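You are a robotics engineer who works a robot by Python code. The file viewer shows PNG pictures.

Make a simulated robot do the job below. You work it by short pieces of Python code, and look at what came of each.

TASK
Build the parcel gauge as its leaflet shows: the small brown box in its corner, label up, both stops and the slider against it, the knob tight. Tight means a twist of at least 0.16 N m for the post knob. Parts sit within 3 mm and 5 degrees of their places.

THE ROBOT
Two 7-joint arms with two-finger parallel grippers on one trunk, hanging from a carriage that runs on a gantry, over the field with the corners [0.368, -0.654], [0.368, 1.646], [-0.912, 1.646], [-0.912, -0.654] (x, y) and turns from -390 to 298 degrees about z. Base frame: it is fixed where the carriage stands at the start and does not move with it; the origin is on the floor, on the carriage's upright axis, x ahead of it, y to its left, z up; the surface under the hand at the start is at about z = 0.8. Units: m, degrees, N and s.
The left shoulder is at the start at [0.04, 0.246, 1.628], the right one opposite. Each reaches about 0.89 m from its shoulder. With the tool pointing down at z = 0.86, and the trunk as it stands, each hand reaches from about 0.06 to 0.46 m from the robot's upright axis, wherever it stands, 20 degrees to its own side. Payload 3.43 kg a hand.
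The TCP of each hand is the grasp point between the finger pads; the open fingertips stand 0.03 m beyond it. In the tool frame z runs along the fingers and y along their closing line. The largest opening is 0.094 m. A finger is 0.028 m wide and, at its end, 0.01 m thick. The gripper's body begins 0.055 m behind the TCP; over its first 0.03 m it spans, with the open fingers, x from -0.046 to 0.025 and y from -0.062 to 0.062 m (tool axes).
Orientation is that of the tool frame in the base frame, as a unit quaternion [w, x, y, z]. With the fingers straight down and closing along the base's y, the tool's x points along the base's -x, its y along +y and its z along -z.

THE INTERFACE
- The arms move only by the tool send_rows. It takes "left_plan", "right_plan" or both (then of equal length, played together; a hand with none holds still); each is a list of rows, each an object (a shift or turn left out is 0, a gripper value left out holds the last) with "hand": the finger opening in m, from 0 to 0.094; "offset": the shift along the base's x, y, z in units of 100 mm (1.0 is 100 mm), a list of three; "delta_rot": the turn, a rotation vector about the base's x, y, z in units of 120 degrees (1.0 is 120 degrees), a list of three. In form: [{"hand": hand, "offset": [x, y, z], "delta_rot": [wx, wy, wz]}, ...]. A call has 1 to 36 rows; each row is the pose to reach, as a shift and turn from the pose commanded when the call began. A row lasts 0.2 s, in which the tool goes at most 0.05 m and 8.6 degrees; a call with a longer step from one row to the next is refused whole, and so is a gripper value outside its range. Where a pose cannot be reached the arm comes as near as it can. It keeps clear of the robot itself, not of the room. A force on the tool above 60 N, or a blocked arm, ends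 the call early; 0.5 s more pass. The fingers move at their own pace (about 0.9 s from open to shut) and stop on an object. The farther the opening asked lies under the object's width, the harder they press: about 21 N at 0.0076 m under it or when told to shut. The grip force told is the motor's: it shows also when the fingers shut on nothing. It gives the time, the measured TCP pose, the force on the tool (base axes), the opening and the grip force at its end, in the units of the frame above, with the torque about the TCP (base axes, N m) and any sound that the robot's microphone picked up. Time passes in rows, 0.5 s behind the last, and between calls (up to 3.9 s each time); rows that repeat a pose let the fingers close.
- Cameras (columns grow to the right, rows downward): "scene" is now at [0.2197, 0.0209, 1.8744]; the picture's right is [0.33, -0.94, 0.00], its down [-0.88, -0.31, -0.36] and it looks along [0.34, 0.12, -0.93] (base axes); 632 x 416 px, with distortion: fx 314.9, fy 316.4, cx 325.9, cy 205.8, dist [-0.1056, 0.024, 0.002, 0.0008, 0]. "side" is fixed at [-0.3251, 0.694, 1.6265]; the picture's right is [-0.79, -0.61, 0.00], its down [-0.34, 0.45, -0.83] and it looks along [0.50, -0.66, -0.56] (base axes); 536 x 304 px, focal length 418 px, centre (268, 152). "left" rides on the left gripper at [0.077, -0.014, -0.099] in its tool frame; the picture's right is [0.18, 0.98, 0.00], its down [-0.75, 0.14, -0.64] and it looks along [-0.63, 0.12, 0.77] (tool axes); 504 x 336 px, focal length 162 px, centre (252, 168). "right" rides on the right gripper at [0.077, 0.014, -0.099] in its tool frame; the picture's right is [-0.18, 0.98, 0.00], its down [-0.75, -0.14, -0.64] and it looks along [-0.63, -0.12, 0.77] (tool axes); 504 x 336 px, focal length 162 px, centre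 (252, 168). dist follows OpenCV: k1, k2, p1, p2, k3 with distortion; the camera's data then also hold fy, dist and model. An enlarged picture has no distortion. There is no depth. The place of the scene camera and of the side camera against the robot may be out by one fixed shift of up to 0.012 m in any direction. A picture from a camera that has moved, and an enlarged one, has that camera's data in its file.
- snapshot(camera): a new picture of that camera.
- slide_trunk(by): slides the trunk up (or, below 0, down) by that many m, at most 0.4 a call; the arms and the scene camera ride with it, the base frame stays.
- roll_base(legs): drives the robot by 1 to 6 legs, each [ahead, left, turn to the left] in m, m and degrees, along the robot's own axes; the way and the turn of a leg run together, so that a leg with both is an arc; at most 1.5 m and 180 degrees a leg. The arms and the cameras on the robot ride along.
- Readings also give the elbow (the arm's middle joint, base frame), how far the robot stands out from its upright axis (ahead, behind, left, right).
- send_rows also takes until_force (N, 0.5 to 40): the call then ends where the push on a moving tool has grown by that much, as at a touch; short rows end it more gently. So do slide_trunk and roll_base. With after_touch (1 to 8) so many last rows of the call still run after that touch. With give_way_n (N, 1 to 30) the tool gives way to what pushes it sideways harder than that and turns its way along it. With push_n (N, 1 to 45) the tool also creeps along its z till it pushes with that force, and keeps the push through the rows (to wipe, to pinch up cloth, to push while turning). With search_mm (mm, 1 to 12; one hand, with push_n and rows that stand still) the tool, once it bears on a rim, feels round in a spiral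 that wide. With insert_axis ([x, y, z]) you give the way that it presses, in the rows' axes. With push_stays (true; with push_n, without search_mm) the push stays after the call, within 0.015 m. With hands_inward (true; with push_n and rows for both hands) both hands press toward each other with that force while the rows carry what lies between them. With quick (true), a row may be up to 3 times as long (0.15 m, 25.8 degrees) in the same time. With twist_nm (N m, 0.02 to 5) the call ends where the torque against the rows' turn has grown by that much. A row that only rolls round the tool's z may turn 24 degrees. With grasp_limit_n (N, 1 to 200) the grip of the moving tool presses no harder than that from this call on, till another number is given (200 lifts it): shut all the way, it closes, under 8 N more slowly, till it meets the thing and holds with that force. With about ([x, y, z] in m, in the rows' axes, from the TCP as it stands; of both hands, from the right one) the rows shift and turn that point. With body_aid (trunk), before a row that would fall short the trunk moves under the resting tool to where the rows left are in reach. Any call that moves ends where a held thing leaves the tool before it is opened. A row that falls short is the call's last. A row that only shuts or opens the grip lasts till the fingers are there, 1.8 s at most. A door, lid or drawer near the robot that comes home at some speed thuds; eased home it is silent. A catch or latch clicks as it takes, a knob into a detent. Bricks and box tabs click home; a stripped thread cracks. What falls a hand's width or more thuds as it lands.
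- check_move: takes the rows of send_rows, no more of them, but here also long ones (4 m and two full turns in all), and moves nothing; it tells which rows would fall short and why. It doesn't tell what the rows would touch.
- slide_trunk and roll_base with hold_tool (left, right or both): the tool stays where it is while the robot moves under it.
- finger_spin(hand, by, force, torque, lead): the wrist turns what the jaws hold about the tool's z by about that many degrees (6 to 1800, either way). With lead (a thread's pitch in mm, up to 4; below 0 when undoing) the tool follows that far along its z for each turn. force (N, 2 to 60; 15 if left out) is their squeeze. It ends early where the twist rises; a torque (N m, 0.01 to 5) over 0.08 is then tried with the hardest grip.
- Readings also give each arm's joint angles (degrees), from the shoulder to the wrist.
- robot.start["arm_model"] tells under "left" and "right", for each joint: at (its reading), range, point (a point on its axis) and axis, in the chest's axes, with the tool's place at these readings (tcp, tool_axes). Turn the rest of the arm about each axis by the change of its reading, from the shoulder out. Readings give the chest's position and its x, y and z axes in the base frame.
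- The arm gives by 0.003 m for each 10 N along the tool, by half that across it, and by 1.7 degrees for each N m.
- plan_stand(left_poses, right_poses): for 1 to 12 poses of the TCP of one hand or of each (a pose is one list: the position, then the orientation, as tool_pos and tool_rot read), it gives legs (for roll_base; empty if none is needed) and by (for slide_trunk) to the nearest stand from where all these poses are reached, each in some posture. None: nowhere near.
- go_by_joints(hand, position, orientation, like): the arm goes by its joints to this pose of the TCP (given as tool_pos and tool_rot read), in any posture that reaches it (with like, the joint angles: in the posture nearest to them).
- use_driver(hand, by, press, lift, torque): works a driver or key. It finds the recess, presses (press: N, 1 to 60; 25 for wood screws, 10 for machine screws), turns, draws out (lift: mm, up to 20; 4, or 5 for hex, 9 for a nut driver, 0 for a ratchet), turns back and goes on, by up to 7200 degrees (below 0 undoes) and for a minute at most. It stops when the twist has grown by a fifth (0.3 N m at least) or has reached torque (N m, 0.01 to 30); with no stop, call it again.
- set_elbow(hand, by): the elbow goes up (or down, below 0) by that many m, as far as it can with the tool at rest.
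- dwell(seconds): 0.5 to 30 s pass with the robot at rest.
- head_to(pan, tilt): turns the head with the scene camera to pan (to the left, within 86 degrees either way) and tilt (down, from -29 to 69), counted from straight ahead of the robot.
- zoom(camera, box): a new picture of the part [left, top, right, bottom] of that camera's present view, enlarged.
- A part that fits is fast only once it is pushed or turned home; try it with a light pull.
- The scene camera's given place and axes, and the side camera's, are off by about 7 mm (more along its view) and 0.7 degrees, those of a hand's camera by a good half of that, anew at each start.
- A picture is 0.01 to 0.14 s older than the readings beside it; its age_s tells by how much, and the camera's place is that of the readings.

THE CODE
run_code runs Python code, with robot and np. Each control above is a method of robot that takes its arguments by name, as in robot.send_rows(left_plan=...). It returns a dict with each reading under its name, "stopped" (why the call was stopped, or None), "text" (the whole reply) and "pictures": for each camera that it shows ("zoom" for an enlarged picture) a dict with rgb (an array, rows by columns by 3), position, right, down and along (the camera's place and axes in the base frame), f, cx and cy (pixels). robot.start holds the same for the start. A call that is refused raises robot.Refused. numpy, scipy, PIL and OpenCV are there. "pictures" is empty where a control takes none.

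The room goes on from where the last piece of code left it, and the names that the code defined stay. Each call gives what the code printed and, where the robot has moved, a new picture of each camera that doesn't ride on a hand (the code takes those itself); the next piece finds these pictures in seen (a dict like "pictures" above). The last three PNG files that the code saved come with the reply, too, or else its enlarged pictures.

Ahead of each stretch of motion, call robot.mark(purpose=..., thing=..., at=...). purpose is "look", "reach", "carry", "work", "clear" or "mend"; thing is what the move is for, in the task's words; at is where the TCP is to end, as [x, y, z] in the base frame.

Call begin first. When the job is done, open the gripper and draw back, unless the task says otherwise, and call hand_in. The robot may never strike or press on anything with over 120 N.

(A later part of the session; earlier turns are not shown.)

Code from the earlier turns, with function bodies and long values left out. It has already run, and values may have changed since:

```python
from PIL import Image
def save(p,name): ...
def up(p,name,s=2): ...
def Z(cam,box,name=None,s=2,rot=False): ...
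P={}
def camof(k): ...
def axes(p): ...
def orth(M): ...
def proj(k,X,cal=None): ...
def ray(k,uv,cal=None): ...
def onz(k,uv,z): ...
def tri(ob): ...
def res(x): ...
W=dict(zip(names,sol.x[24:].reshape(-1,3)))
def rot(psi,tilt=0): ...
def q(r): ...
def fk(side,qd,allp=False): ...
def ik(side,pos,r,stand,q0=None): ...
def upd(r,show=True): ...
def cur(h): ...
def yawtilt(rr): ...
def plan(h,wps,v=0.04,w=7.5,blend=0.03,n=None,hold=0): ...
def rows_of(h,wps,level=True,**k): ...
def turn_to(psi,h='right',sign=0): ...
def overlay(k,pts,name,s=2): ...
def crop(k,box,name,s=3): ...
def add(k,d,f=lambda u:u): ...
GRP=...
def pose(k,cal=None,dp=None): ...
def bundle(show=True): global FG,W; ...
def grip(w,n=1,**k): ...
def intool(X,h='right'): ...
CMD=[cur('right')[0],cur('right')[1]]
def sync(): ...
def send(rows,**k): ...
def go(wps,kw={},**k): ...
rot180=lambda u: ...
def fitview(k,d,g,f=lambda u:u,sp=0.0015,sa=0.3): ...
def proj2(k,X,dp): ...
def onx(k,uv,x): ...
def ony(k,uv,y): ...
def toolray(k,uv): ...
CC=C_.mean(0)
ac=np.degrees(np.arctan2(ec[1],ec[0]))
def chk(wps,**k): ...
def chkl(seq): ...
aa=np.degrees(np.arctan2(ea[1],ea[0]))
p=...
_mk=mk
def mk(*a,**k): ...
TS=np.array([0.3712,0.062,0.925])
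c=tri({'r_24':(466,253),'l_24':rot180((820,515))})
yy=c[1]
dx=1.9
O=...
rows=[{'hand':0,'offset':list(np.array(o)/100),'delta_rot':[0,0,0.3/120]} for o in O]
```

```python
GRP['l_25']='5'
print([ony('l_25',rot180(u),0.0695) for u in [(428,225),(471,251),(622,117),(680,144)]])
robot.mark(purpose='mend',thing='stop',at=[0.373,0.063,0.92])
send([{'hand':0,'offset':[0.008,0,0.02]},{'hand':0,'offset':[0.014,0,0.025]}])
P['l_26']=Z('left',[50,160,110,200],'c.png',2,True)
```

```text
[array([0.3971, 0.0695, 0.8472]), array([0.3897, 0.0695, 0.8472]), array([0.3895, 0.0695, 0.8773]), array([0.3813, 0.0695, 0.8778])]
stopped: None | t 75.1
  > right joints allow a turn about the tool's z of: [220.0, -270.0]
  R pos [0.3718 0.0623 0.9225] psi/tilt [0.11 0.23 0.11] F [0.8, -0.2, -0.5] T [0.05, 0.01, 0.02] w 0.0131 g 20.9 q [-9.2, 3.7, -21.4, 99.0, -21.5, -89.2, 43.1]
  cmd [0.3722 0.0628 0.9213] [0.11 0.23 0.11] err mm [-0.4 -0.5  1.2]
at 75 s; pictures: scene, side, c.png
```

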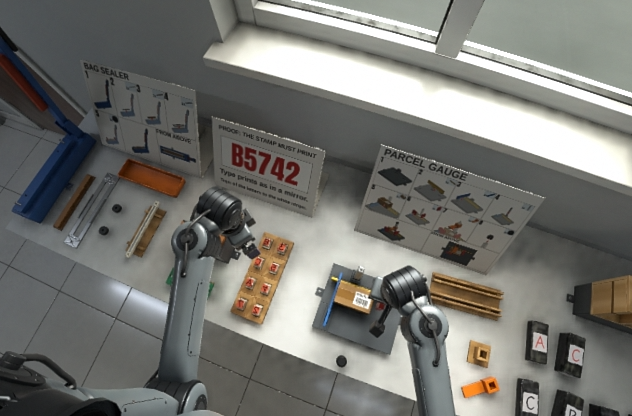

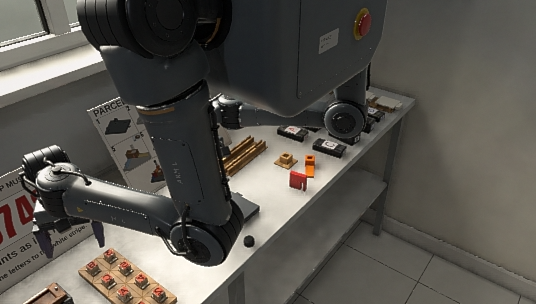

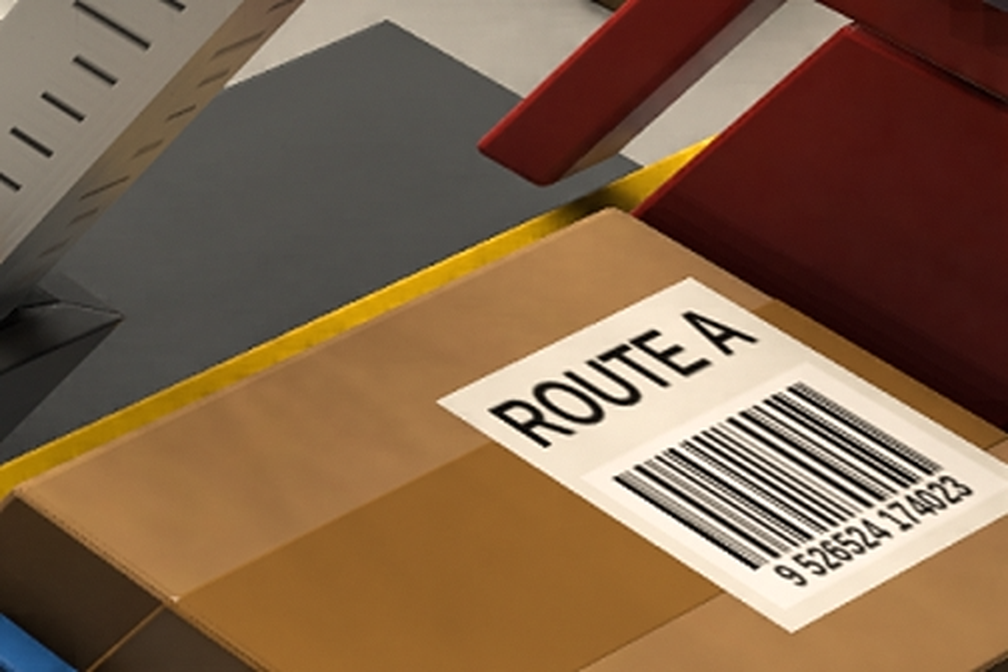

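```python
GRP['l_26']='5'
print([ony('l_26',rot180(u),0.0692) for u in [(477,147),(541,187),(851,26),(634,214)]])
print('yellow far',[onz('l_26',rot180(u),0.8459) for u in [(712,137),(400,281)]])
```

```text
[array([0.3987, 0.0692, 0.8495]), array([0.3912, 0.0692, 0.8492]), array([0.3829, 0.0692, 0.8795]), array([0.383 , 0.0692, 0.8519])]
yellow far [array([0.3891, 0.035 , 0.8459]), array([0.3893, 0.0943, 0.8459])]
at 75 s; pictures: none, as the robot has not moved
```

```python
robot.mark(purpose='carry',thing='stop',at=[0.372,0.074,0.889])
O=[(0,0,-3),(0,0,-7),(0,0,-12),(0,0,-17),(0,0.5,-22),(0,1.5,-27),(0,4,-31),(0,7.5,-31.7),(0,10.5,-31.7),(0,12.5,-31.7),(0,14,-31.7),(0,15.5,-31.7)]
rows=[{'hand':0,'offset':list(np.array(o)/100)} for o in O]
send(rows,until_force=4)
P['r_27']=Z('right',[180,60,330,160],'b.png'); P['l_27']=Z('left',[30,150,120,210],'c.png',2,True)
```

```text
stopped: stopped in row 3 (right hand): the force on the tool changed by as much as was asked; the commanded pose now lies on the row's line, as far along as the tool got | t 76.2
  > right joints allow a turn about the tool's z of: [220.0, -270.0]
  > stopped in row 3 (right hand): the force on the tool changed by as much as was asked; the commanded pose now lies on the row's line, as far along as the tool got
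  R pos [0.3744 0.0622 0.9207] psi/tilt [0.11 0.23 0.11] F [1.2, 0.5, -0.8] T [-0.01, 0.01, -0.03] w 0.0131 g 21.3 q [-8.9, 3.7, -21.6, 98.6, -21.3, -88.9, 43.1]
  cmd [0.3744 0.0622 0.9207] [0.11 0.23 0.11] err mm [0. 0. 0.]
at 76 s; pictures: scene, side, b.png, c.png
```

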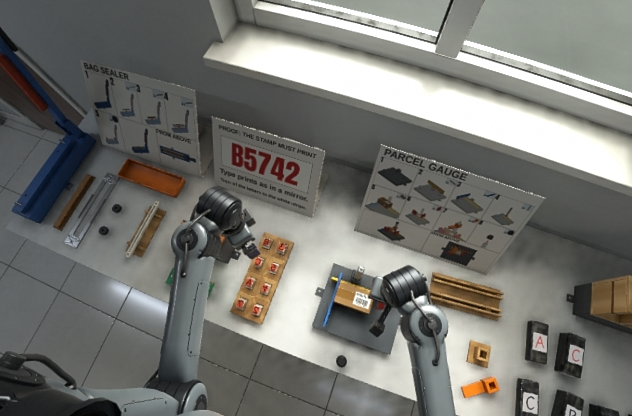

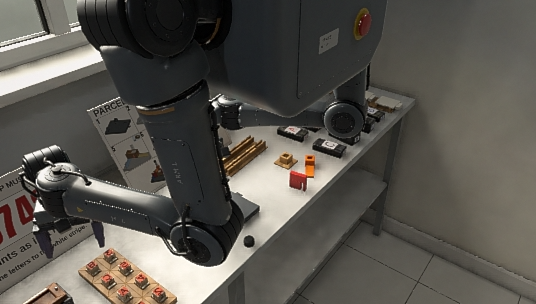

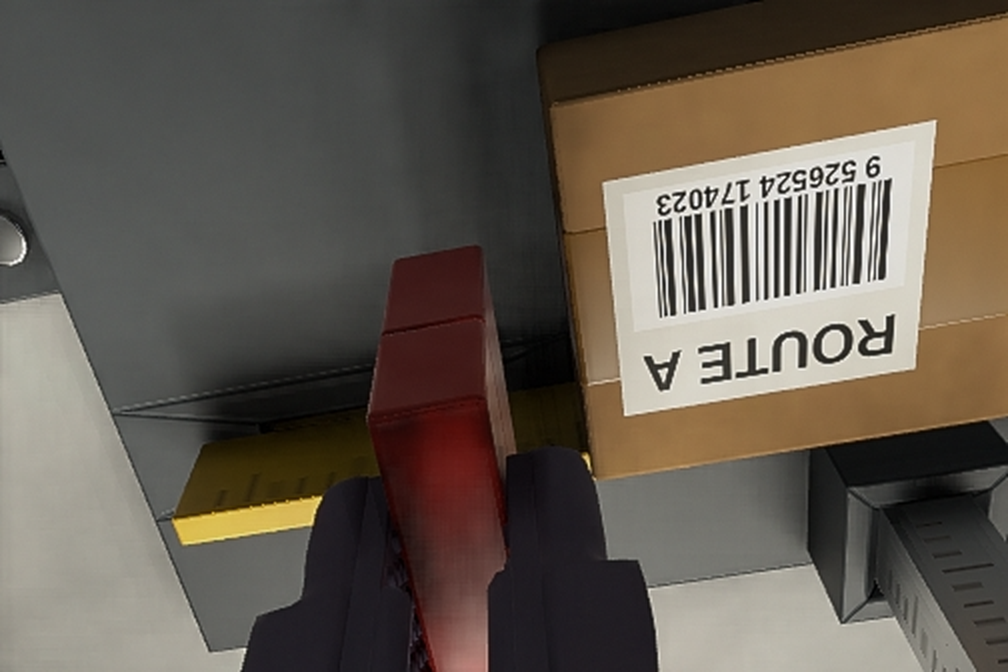

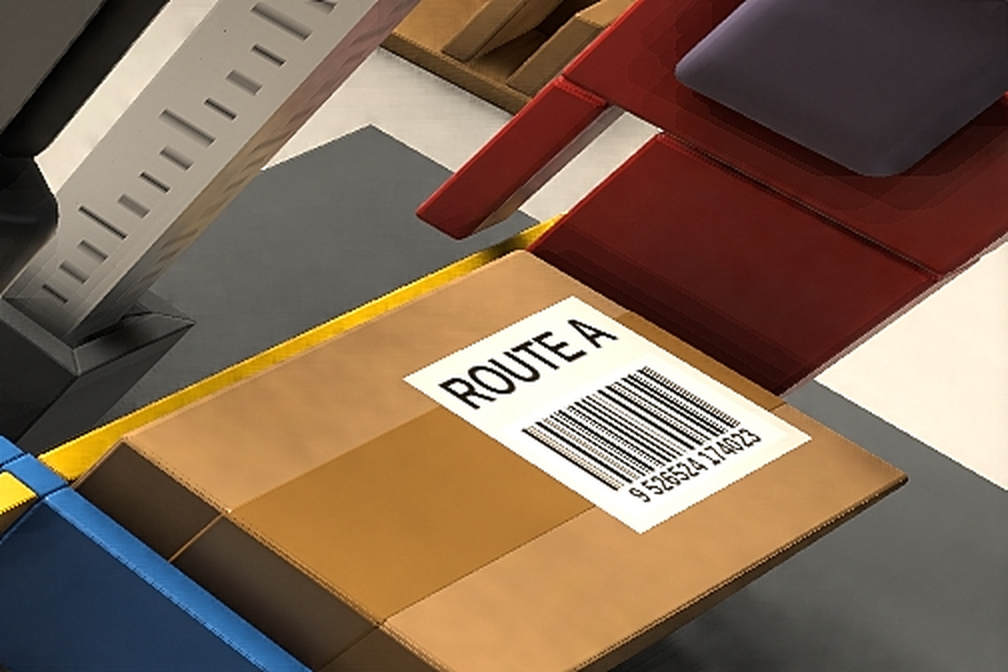

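```python
GRP['l_27']='5'
fitview('r_27',{'S2':(113,414),'B_FR':(209,651),'K4':(846,487),'K1':(843,623),'S1':(156,520)},'27')
print('stop near bottom +y (right cam)',onz('r_27',(481,244),0.848), 'top',onz('r_27',(487,398),0.848+0.0552))
for yy in (0.068,0.0692): print([ony('l_27',rot180(u),yy) for u in [(415,213),(457,240),(609,104),(662,131),(527,250)]])
print('yellow R',[onz('r_27',u,0.8459) for u in [(172,519),(183,545),(322,495),(313,527)]])
P['l_27b']=Z('left',[62,172,92,196],'c.png',2,True); GRP['l_27b']='5'; P['sc_27']=Z('scene',[355,285,405,325],'a.png')
```

```text
r_27 shift mm [-0.   0.5 -0. ] turn [ 0.03 -0.04 -0.01] res [1.  0.8 1.3 2.4 0.6]
stop near bottom +y (right cam) [0.3466 0.0691 0.848 ] top [0.3468 0.0694 0.9032]
[array([0.4003, 0.068 , 0.847 ]), array([0.3928, 0.068 , 0.8467]), array([0.3924, 0.068 , 0.8774]), array([0.3846, 0.068 , 0.8775]), array([0.3846, 0.068 , 0.8512])]
[array([0.4   , 0.0692, 0.8477]), array([0.3925, 0.0692, 0.8474]), array([0.3922, 0.0692, 0.8779]), array([0.3844, 0.0692, 0.8781]), array([0.3844, 0.0692, 0.8519])]
yellow R [array([0.3838, 0.0066, 0.8459]), array([0.3892, 0.0067, 0.8459]), array([0.3839, 0.0342, 0.8459]), array([0.3898, 0.0309, 0.8459])]
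at 76 s; pictures: c.png, a.png
```

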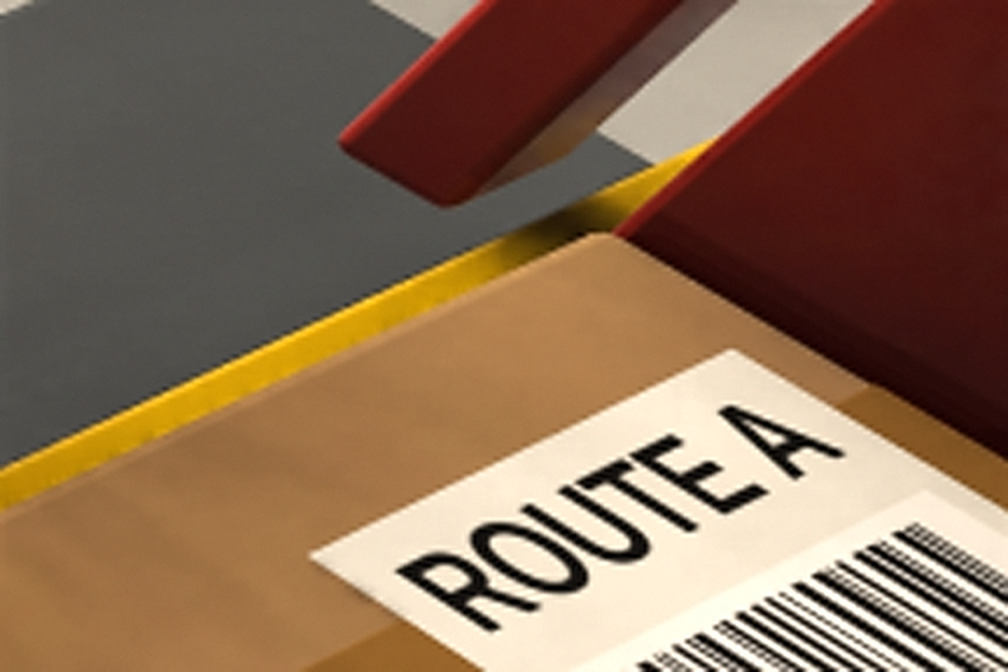

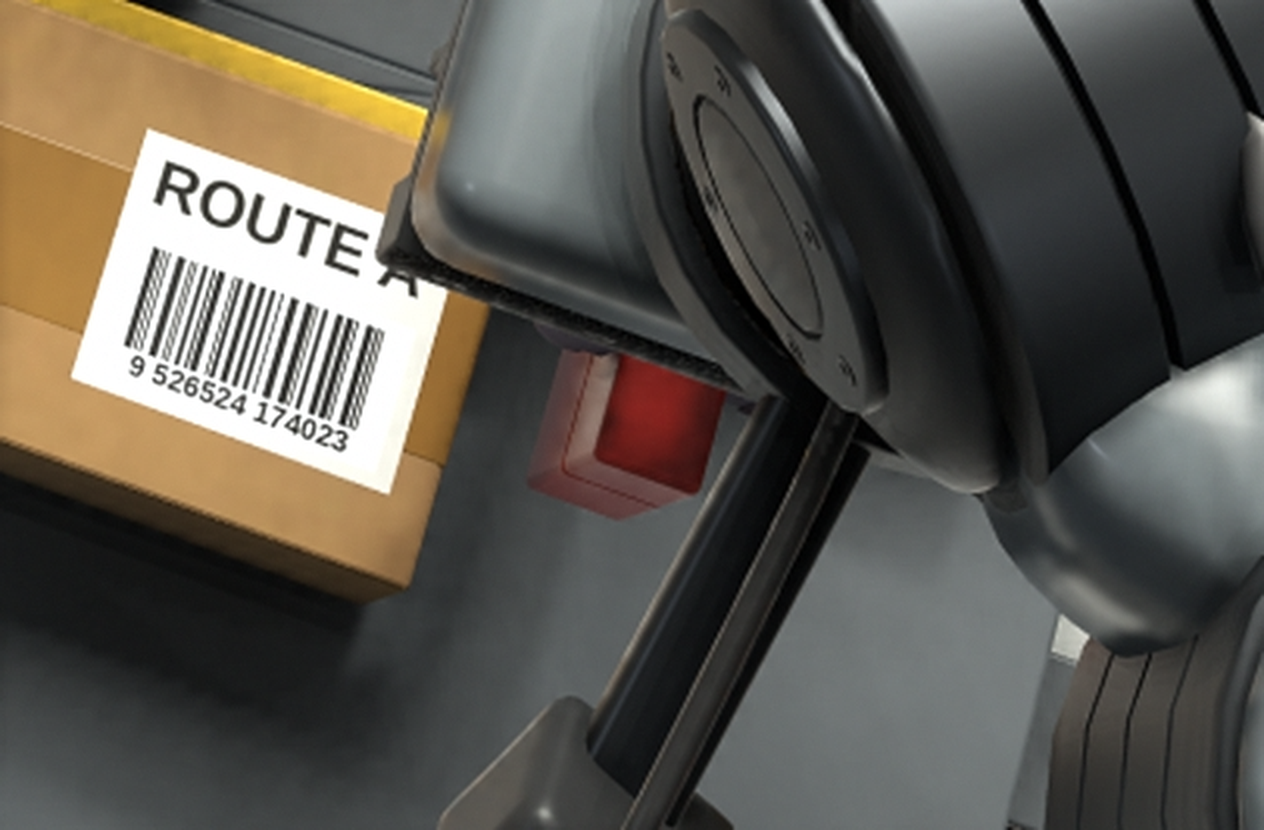

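```python
robot.mark(purpose='mend',thing='stop',at=[0.372,0.074,0.889])
dx=-2.1
O=[(-2.5,0,0.8),(dx,0,0),(dx,0,-2.5),(dx,0,-6),(dx,0,-11),(dx,0,-16),(dx,0.5,-21),(dx,1.5,-26),(dx,4,-29.5),(dx,7.5,-30),(dx,10.5,-30),(dx,12.5,-30),(dx,14,-30),(dx,15.5,-30)]
rows=[{'hand':0,'offset':list(np.array(o)/100)} for o in O]
send(rows,until_force=4)
P['r_28']=Z('right',[180,60,330,160],'b.png'); P['l_28']=Z('left',[30,150,120,210],'c.png',2,True)
```

```text
stopped: stopped in row 4 (right hand): the force on the tool changed by as much as was asked; the commanded pose now lies on the row's line, as far along as the tool got | t 77.6
  > right joints allow a turn about the tool's z of: [220.0, -270.0]
  > stopped in row 4 (right hand): the force on the tool changed by as much as was asked; the commanded pose now lies on the row's line, as far along as the tool got
  R pos [0.3702 0.0618 0.9201] psi/tilt [0.11 0.11 0.11] F [0.2, 0.5, 0.9] T [0.02, -0.03, -0.04] w 0.0131 g 21.1 q [-9.3, 4.0, -21.7, 98.9, -21.2, -88.8, 43.2]
  cmd [0.3702 0.0618 0.9201] [0.11 0.11 0.11] err mm [0. 0. 0.]
at 78 s; pictures: scene, side, b.png, c.png
```

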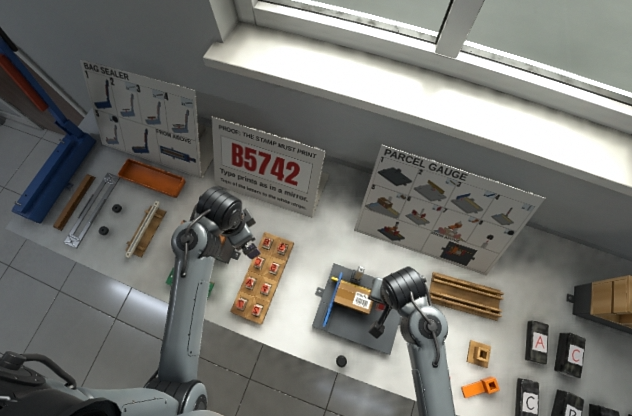

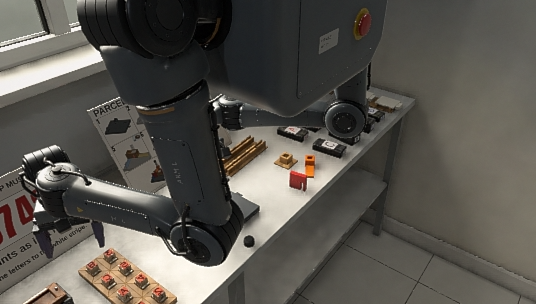

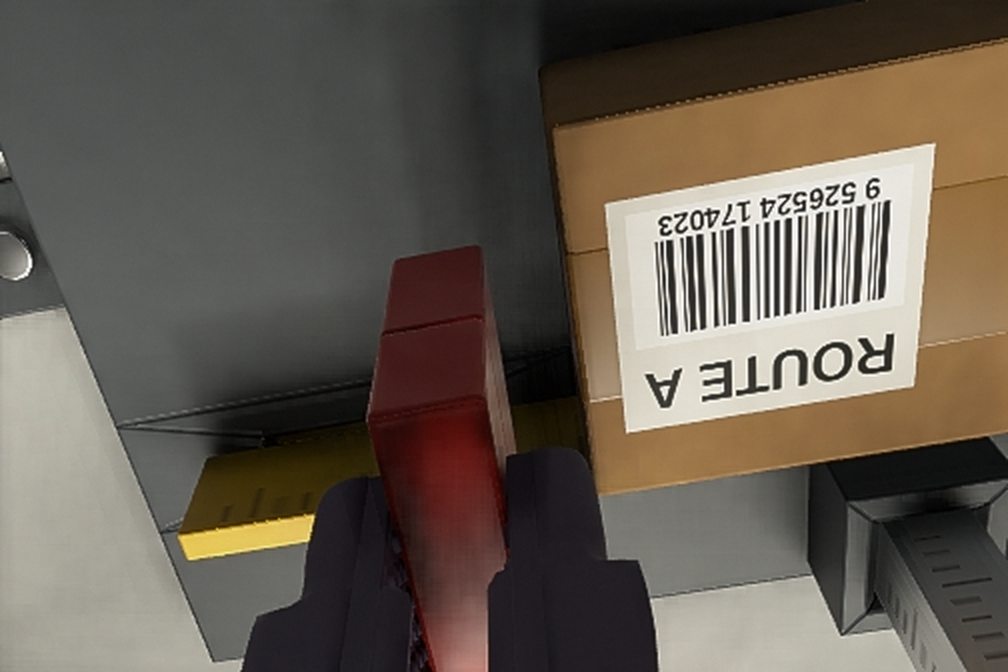

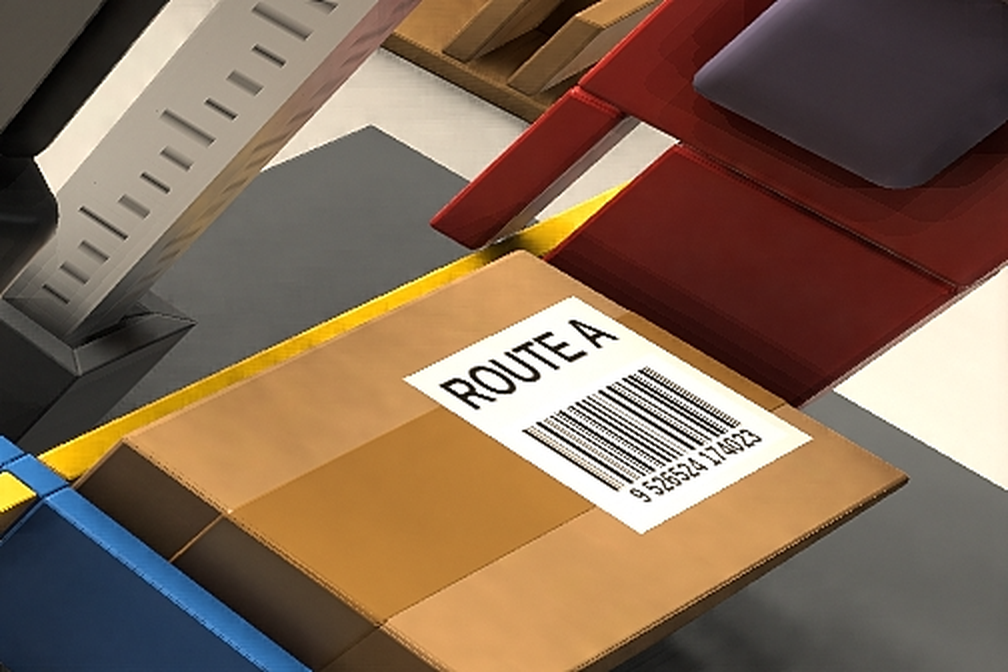

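```python
robot.mark(purpose='mend',thing='stop',at=[0.372,0.062,0.889])
X=[0.2,0.5,0.8,1.1,1.4,1.7,2.0,2.0,1.8,1.6]+[1.6]*9
rows=[{'hand':0,'offset':[x/100,0,0]} for x in X]
send(rows,push_n=3)
P['r_29']=Z('right',[180,60,330,160],'b.png'); P['l_29']=Z('left',[30,150,120,210],'c.png',2,True)
```

```text
stopped: None | t 81.6
  > right joints allow a turn about the tool's z of: [220.0, -270.0]
  R pos [0.3733 0.0633 0.9204] psi/tilt [0.11 0.11 0.11] F [-0.2, -0.5, 1.5] T [-0.02, -0.05, 0.01] w 0.0131 g 21.2 q [-9.0, 3.9, -21.8, 98.7, -21.1, -88.7, 43.1]
  cmd [0.3733 0.0633 0.9204] [0.11 0.11 0.11] err mm [0. 0. 0.]
at 82 s; pictures: scene, side, b.png, c.png
```

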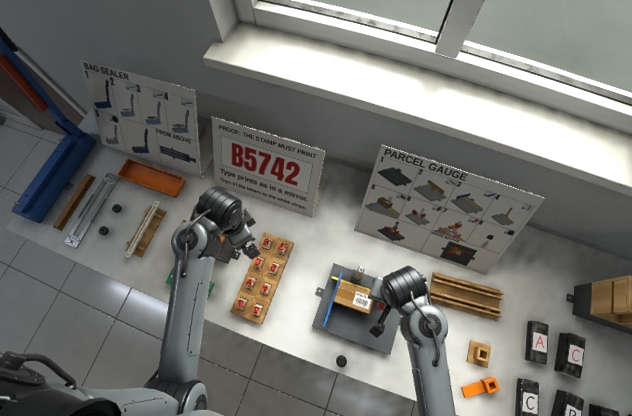

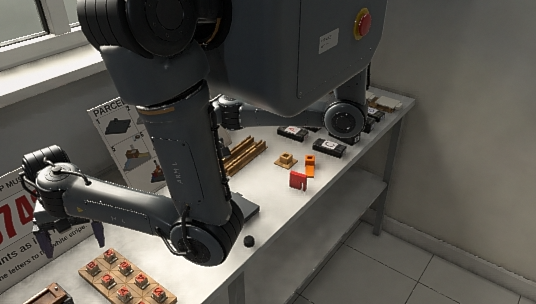

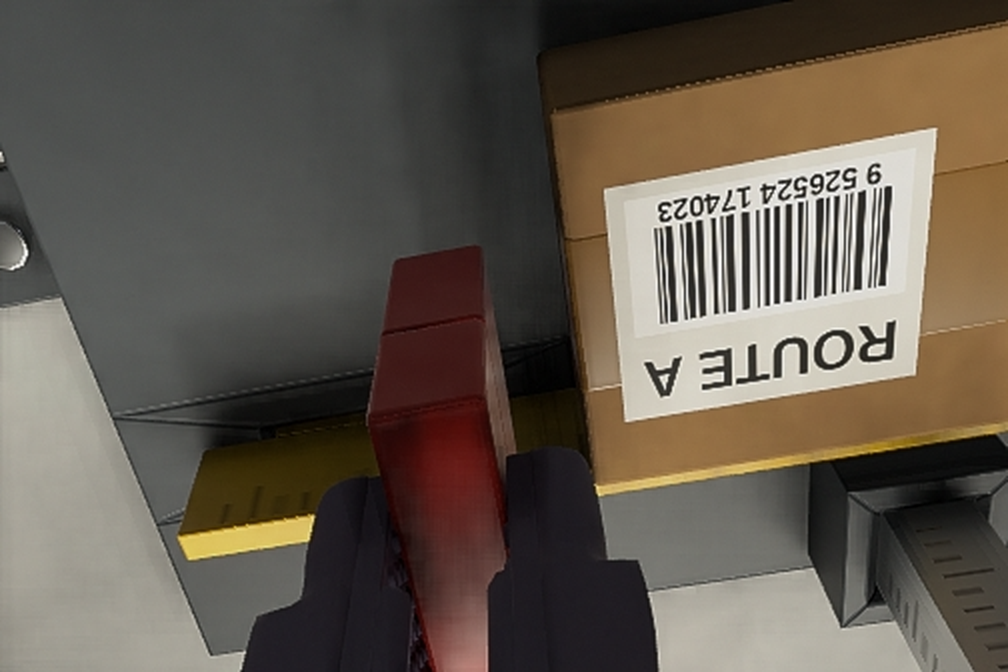

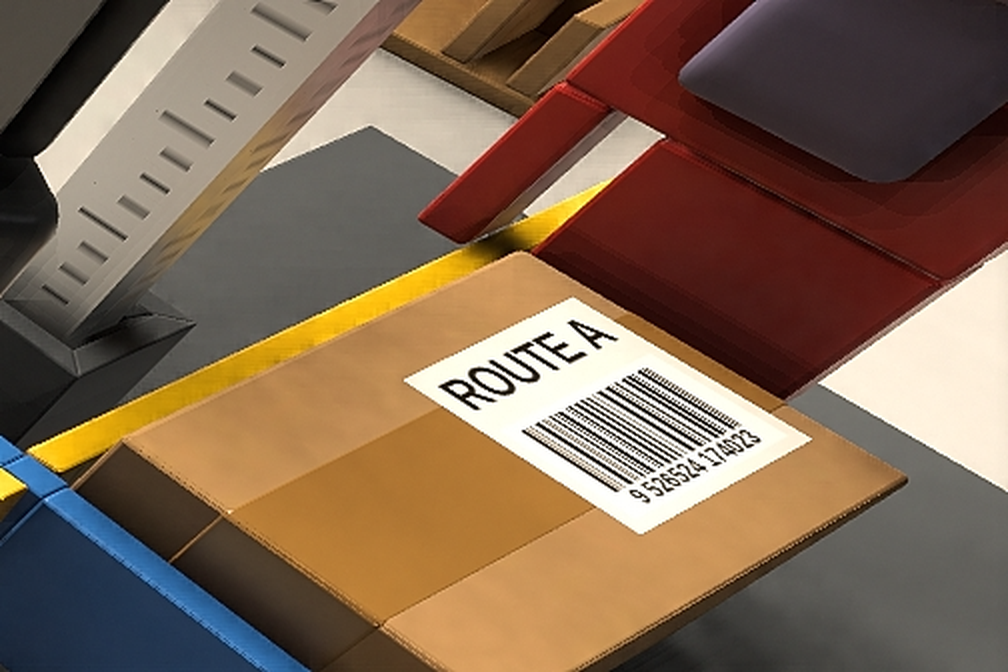

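```python
for k in ('l_28','l_29'): GRP[k]='5'
P['l_29b']=Z('left',[62,172,92,196],'c.png',2,True); GRP['l_29b']='5'
crop('l_28',(1008-700,672-330,1008-380,672-110),'a.png',3); Image.open('a.png').rotate(180).save('a.png')
crop('l_27',(1008-700,672-330,1008-380,672-110),'b.png',3); Image.open('b.png').rotate(180).save('b.png')
print('29',[ony('l_29',rot180(u),0.0692) for u in [(418,219),(460,244),(613,110),(666,138)]],[onz('l_29',rot180(u),0.8459) for u in [(604,183),(300,320),(28,449),(62,474)]])
print('28',[ony('l_28',rot180(u),0.0692) for u in [(430,223),(473,249)]],[onz('l_28',rot180(u),0.8459) for u in [(626,183),(300,336),(37,457)]])
```

```text
29 [array([0.3991, 0.0692, 0.8472]), array([0.3918, 0.0692, 0.8472]), array([0.3912, 0.0692, 0.8775]), array([0.3834, 0.0692, 0.8775])] [array([0.3913, 0.0259, 0.8459]), array([0.3919, 0.1115, 0.8459]), array([0.3914, 0.1801, 0.8459]), array([0.3855, 0.18  , 0.8459])]
28 [array([0.3973, 0.0692, 0.8474]), array([0.3899, 0.0692, 0.8473])] [array([0.3895, 0.0227, 0.8459]), array([0.3894, 0.1156, 0.8459]), array([0.3896, 0.1807, 0.8459])]
at 82 s; pictures: c.png, a.png, b.png
```

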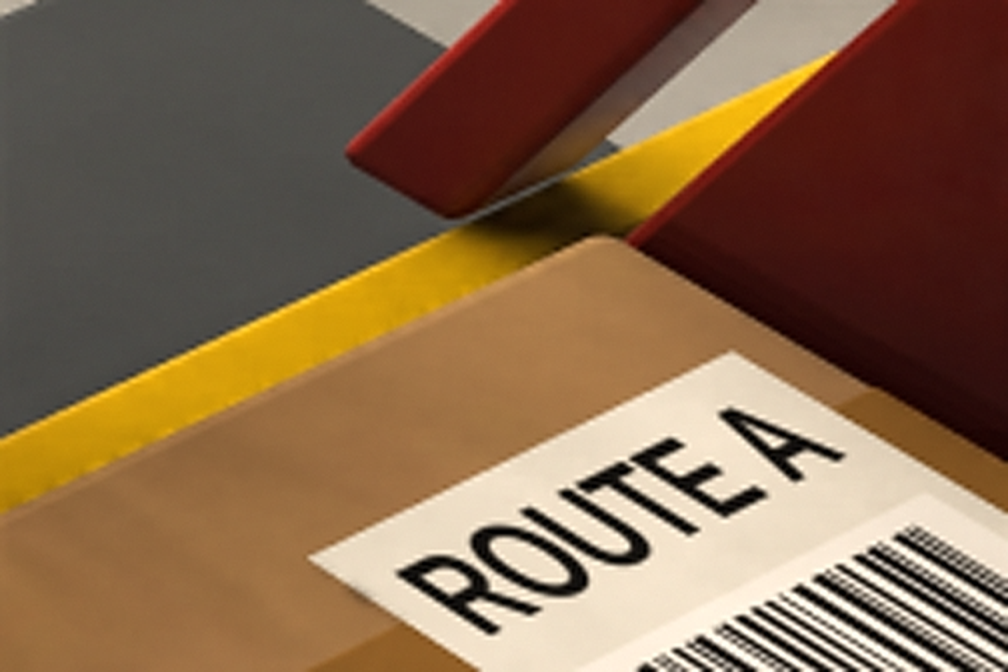

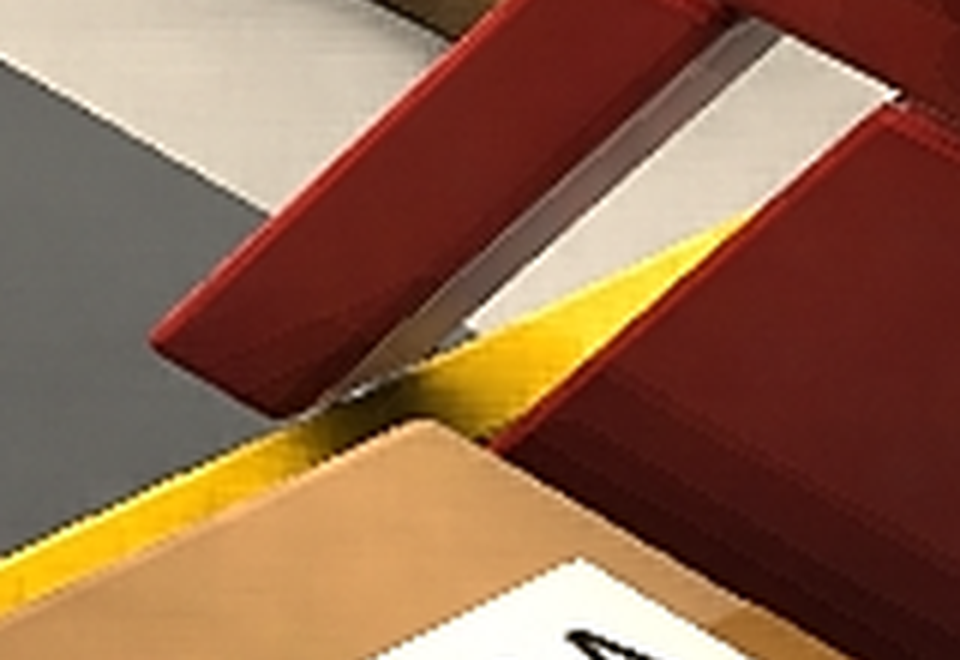

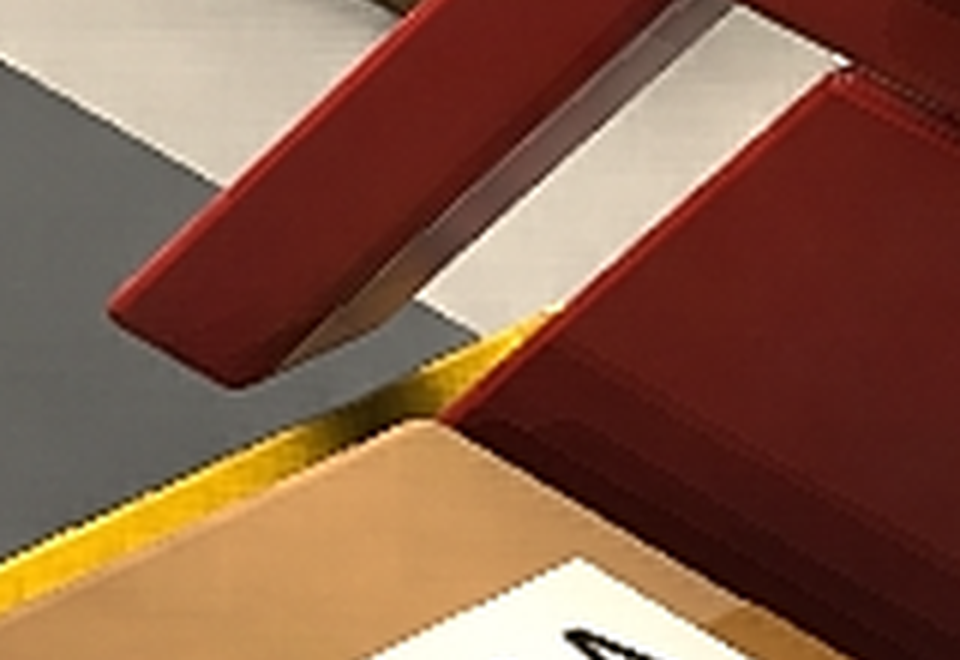

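```python
send([{'hand':0,'offset':[-0.002,0,0.02]},{'hand':0,'offset':[-0.003,0,0.025]}])
P['l_30']=Z('left',[50,160,110,200],'c.png',2,True); GRP['l_30']='5'; P['r_30']=Z('right',[180,60,330,160],'b.png')
```

```text
stopped: None | t 82.3
  > right joints allow a turn about the tool's z of: [220.0, -270.0]
  R pos [0.3717 0.0612 0.9217] psi/tilt [0.11 0.23 0.11] F [-0.1, -0.3, -0.9] T [-0.01, 0.04, 0.0] w 0.0131 g 21.0 q [-9.3, 3.8, -21.5, 99.1, -21.2, -89.0, 43.0]
  cmd [0.373  0.0633 0.9229] [0.11 0.11 0.11] err mm [-1.3 -2.1 -1.2]
at 82 s; pictures: scene, side, c.png, b.png
```

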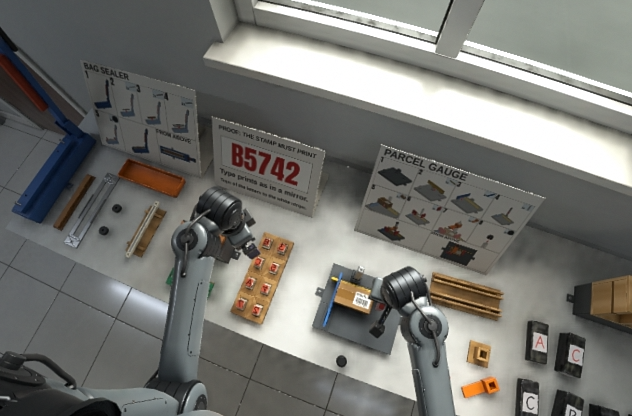

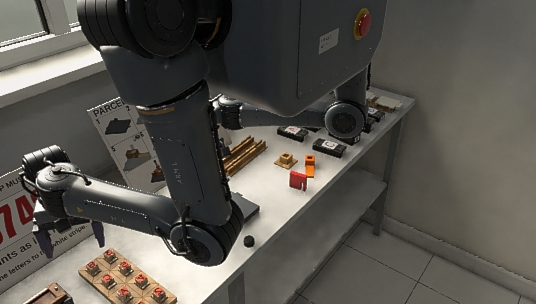

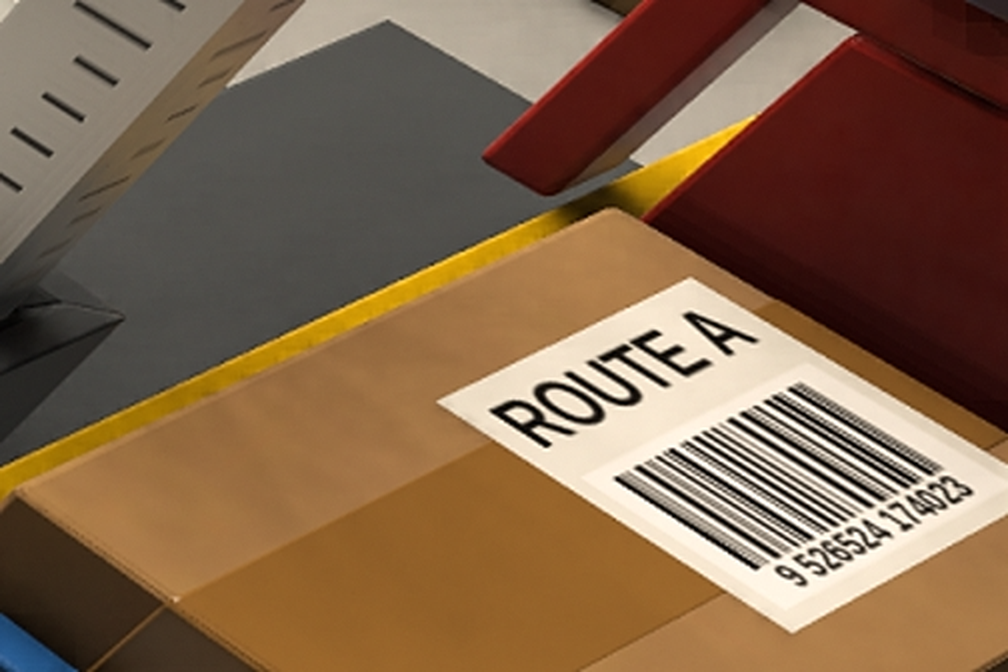

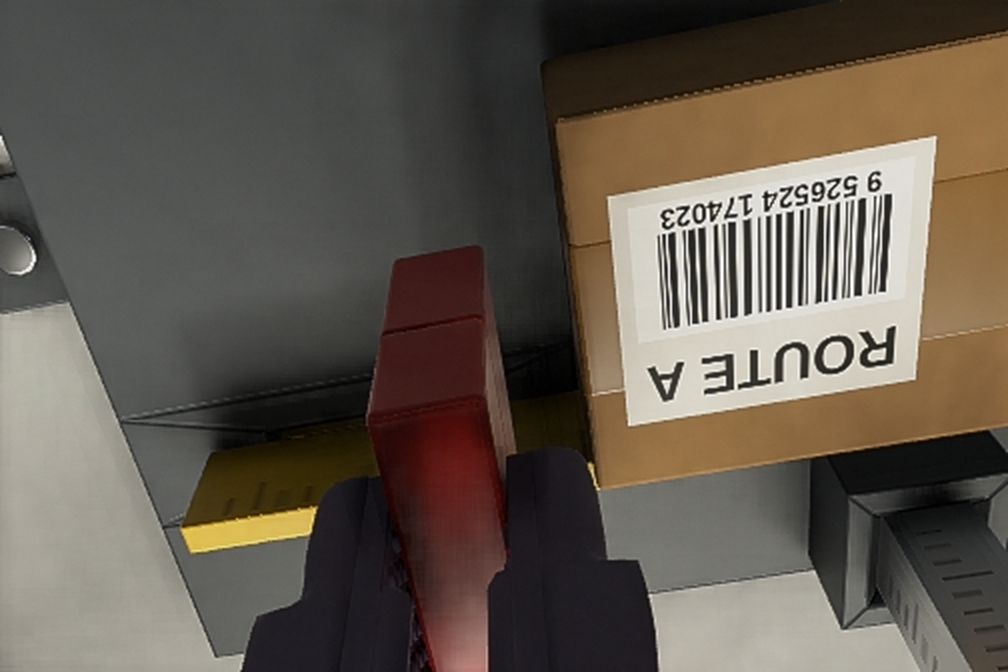

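```python
print([ony('l_30',rot180(u),0.0685) for u in [(481,157),(546,196),(857,35),(643,219)]],[onz('l_30',rot180(u),0.8459) for u in [(755,114),(400,280)]])
robot.mark(purpose='carry',thing='stop',at=[0.372,0.074,0.889])
dx=-0.2
O=[(dx,0,-3),(dx,0,-7),(dx,0,-12),(dx,0,-17),(dx,0.5,-22),(dx,1.5,-27),(dx,4,-30.5),(dx,7.5,-31),(dx,10.5,-31),(dx,12.5,-31),(dx,14,-31),(dx,15.5,-31)]
rows=[{'hand':0,'offset':list(np.array(o)/100)} for o in O]
send(rows,until_force=4)
P['r_31']=Z('right',[180,60,330,160],'b.png'); P['l_31']=Z('left',[30,150,120,210],'c.png',2,True)
```

```text
[array([0.3978, 0.0685, 0.8483]), array([0.3904, 0.0685, 0.8482]), array([0.3821, 0.0685, 0.8786]), array([0.3822, 0.0685, 0.8515])] [array([0.3895, 0.0258, 0.8459]), array([0.3894, 0.0942, 0.8459])]
stopped: None | t 85.1
  > right joints allow a turn about the tool's z of: [170.0, -350.0]
  R pos [0.3718 0.0753 0.8911] psi/tilt [ 0.11  0.11 -0.11] F [-0.2, -3.3, -0.5] T [-0.08, 0.0, 0.1] w 0.0131 g 21.0 q [-6.4, 5.3, -26.6, 92.3, -18.5, -84.1, 45.3]
  cmd [0.3728 0.0788 0.8919] [0.11 0.11 0.11] err mm [-1.  -3.5 -0.8]
at 85 s; pictures: scene, side, b.png, c.png
```

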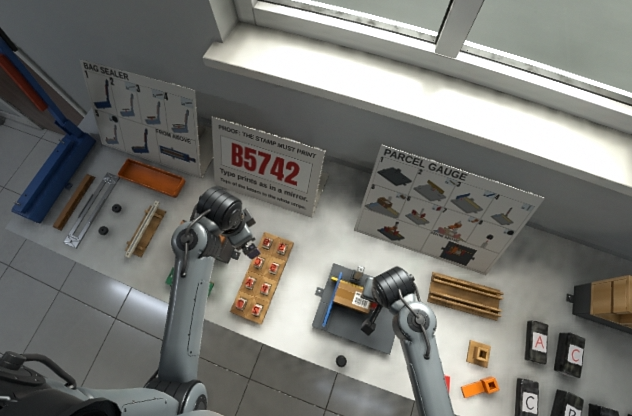

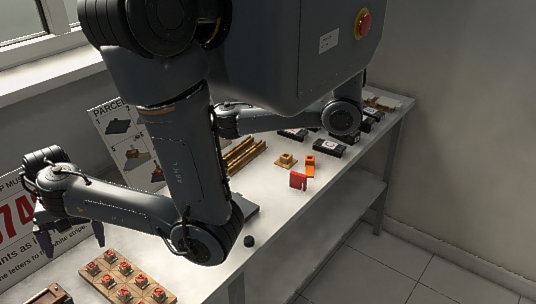

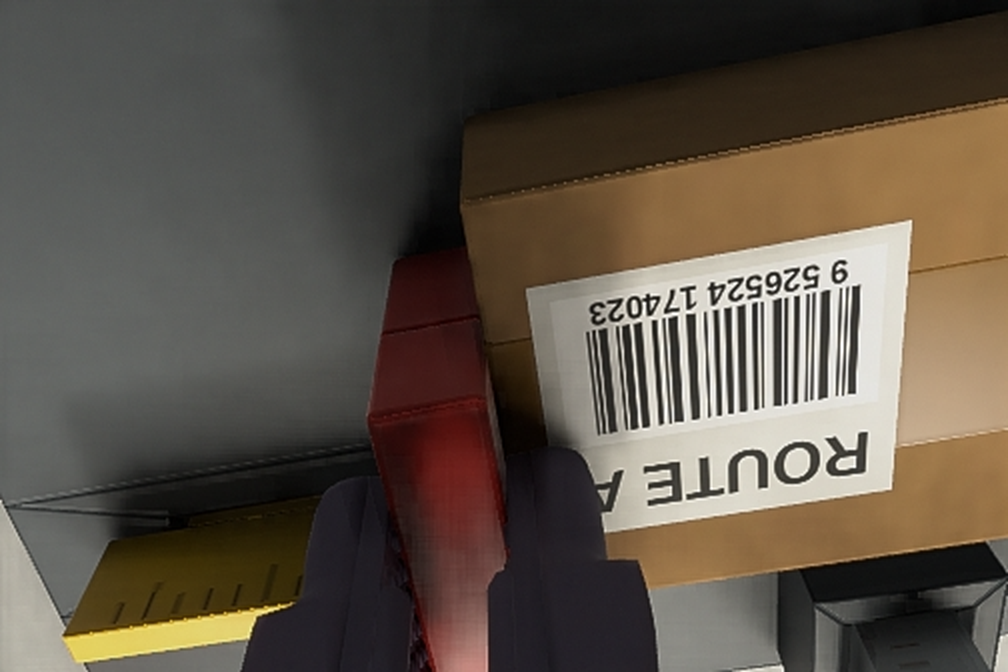

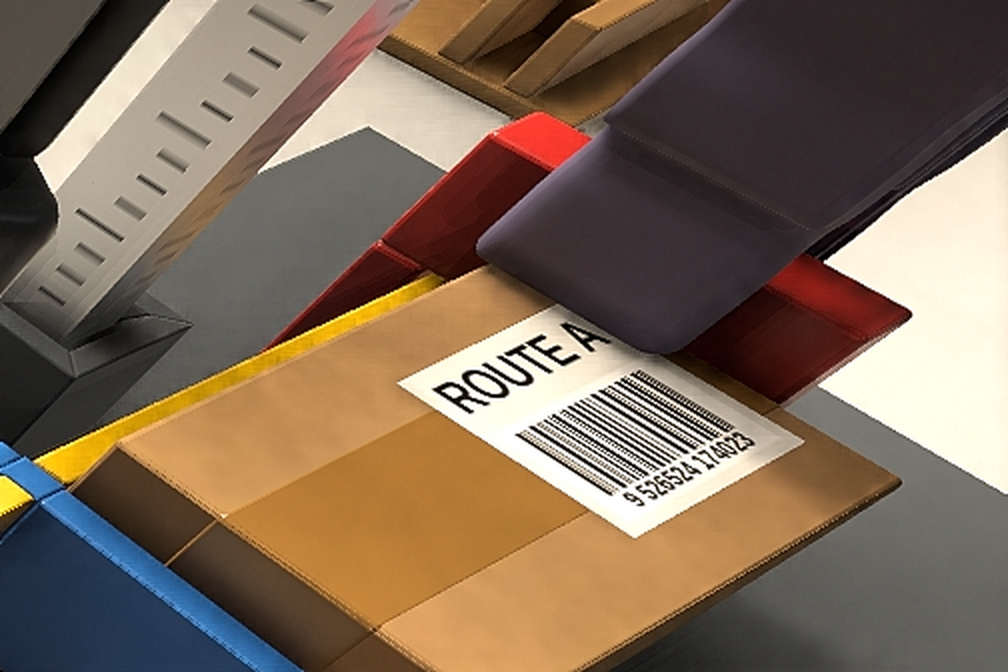

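```python
send([{'hand':0,'offset':[0,-0.006,-0.012]},{'hand':0,'offset':[0,-0.008,-0.022]}])
robot.mark(purpose='clear',thing='stop',at=[0.372,0.074,0.925])
grip(0.026)
P['l_32']=Z('left',[30,150,120,210],'c.png',2,True)
sync(); p=CMD[0].copy()
robot.mark(purpose='reach',thing='stop',at=[CC[0],CC[1],0.8716])
go([(p+[-0.002,0,0.028],0,0.026),(p+[-0.03,-0.04,0.036],2,0.03),([CC[0]+0.005,CC[1]+0.008,0.91],ac,0.034),([CC[0],CC[1],0.892],ac,0.034)],blend=0.013,vs=[0.02,0.035,0.04,0.015])
P['r_33']=Z('right',[120,20,390,200],'a.png'); overlay('r_33',W.values(),'a.png'); P['sc_33']=Z('scene',[310,245,400,325],'b.png')
```

```text
stopped: None | t 85.5
  > right joints allow a turn about the tool's z of: [170.0, -350.0]
  R pos [0.3719 0.0753 0.8909] psi/tilt [ 0.23  0.11 -0.11] F [-0.2, -3.5, 3.7] T [-0.09, 0.02, 0.11] w 0.0131 g 21.2 q [-6.3, 5.3, -26.6, 92.2, -18.5, -84.1, 45.3]
  cmd [0.3728 0.078  0.8897] [0.11 0.11 0.11] err mm [-0.9 -2.7  1.2]
stopped: None | t 87.2
  > right joints allow a turn about the tool's z of: [170.0, -350.0]
  R pos [0.3716 0.0756 0.8909] psi/tilt [ 0.23  0.12 -0.23] F [0.1, -0.2, 0.3] T [0.02, -0.03, 0.01] w 0.0257 g 0.0 q [-6.4, 5.4, -26.7, 92.3, -18.5, -84.1, 45.2]
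  cmd [0.3728 0.078  0.8897] [0.11 0.11 0.11] err mm [-1.2 -2.4  1.2]
stopped: None | t 90.0
  > right joints allow a turn about the tool's z of: [50.0, -260.0]
  R pos [ 0.2207 -0.1622  0.8888] psi/tilt [9.87 0.07 0.47] F [-0.8, 0.7, -0.3] T [-0.01, 0.04, -0.01] w 0.0339 g 0.0 q [-36.0, -1.0, 21.3, 111.0, -43.2, -72.4, 13.7]
  cmd [ 0.2188 -0.1625  0.892 ] [10.18  0.    0.  ] err mm [ 1.9  0.3 -3.2]
at 90 s; pictures: scene, side, c.png, a.png, b.png
```

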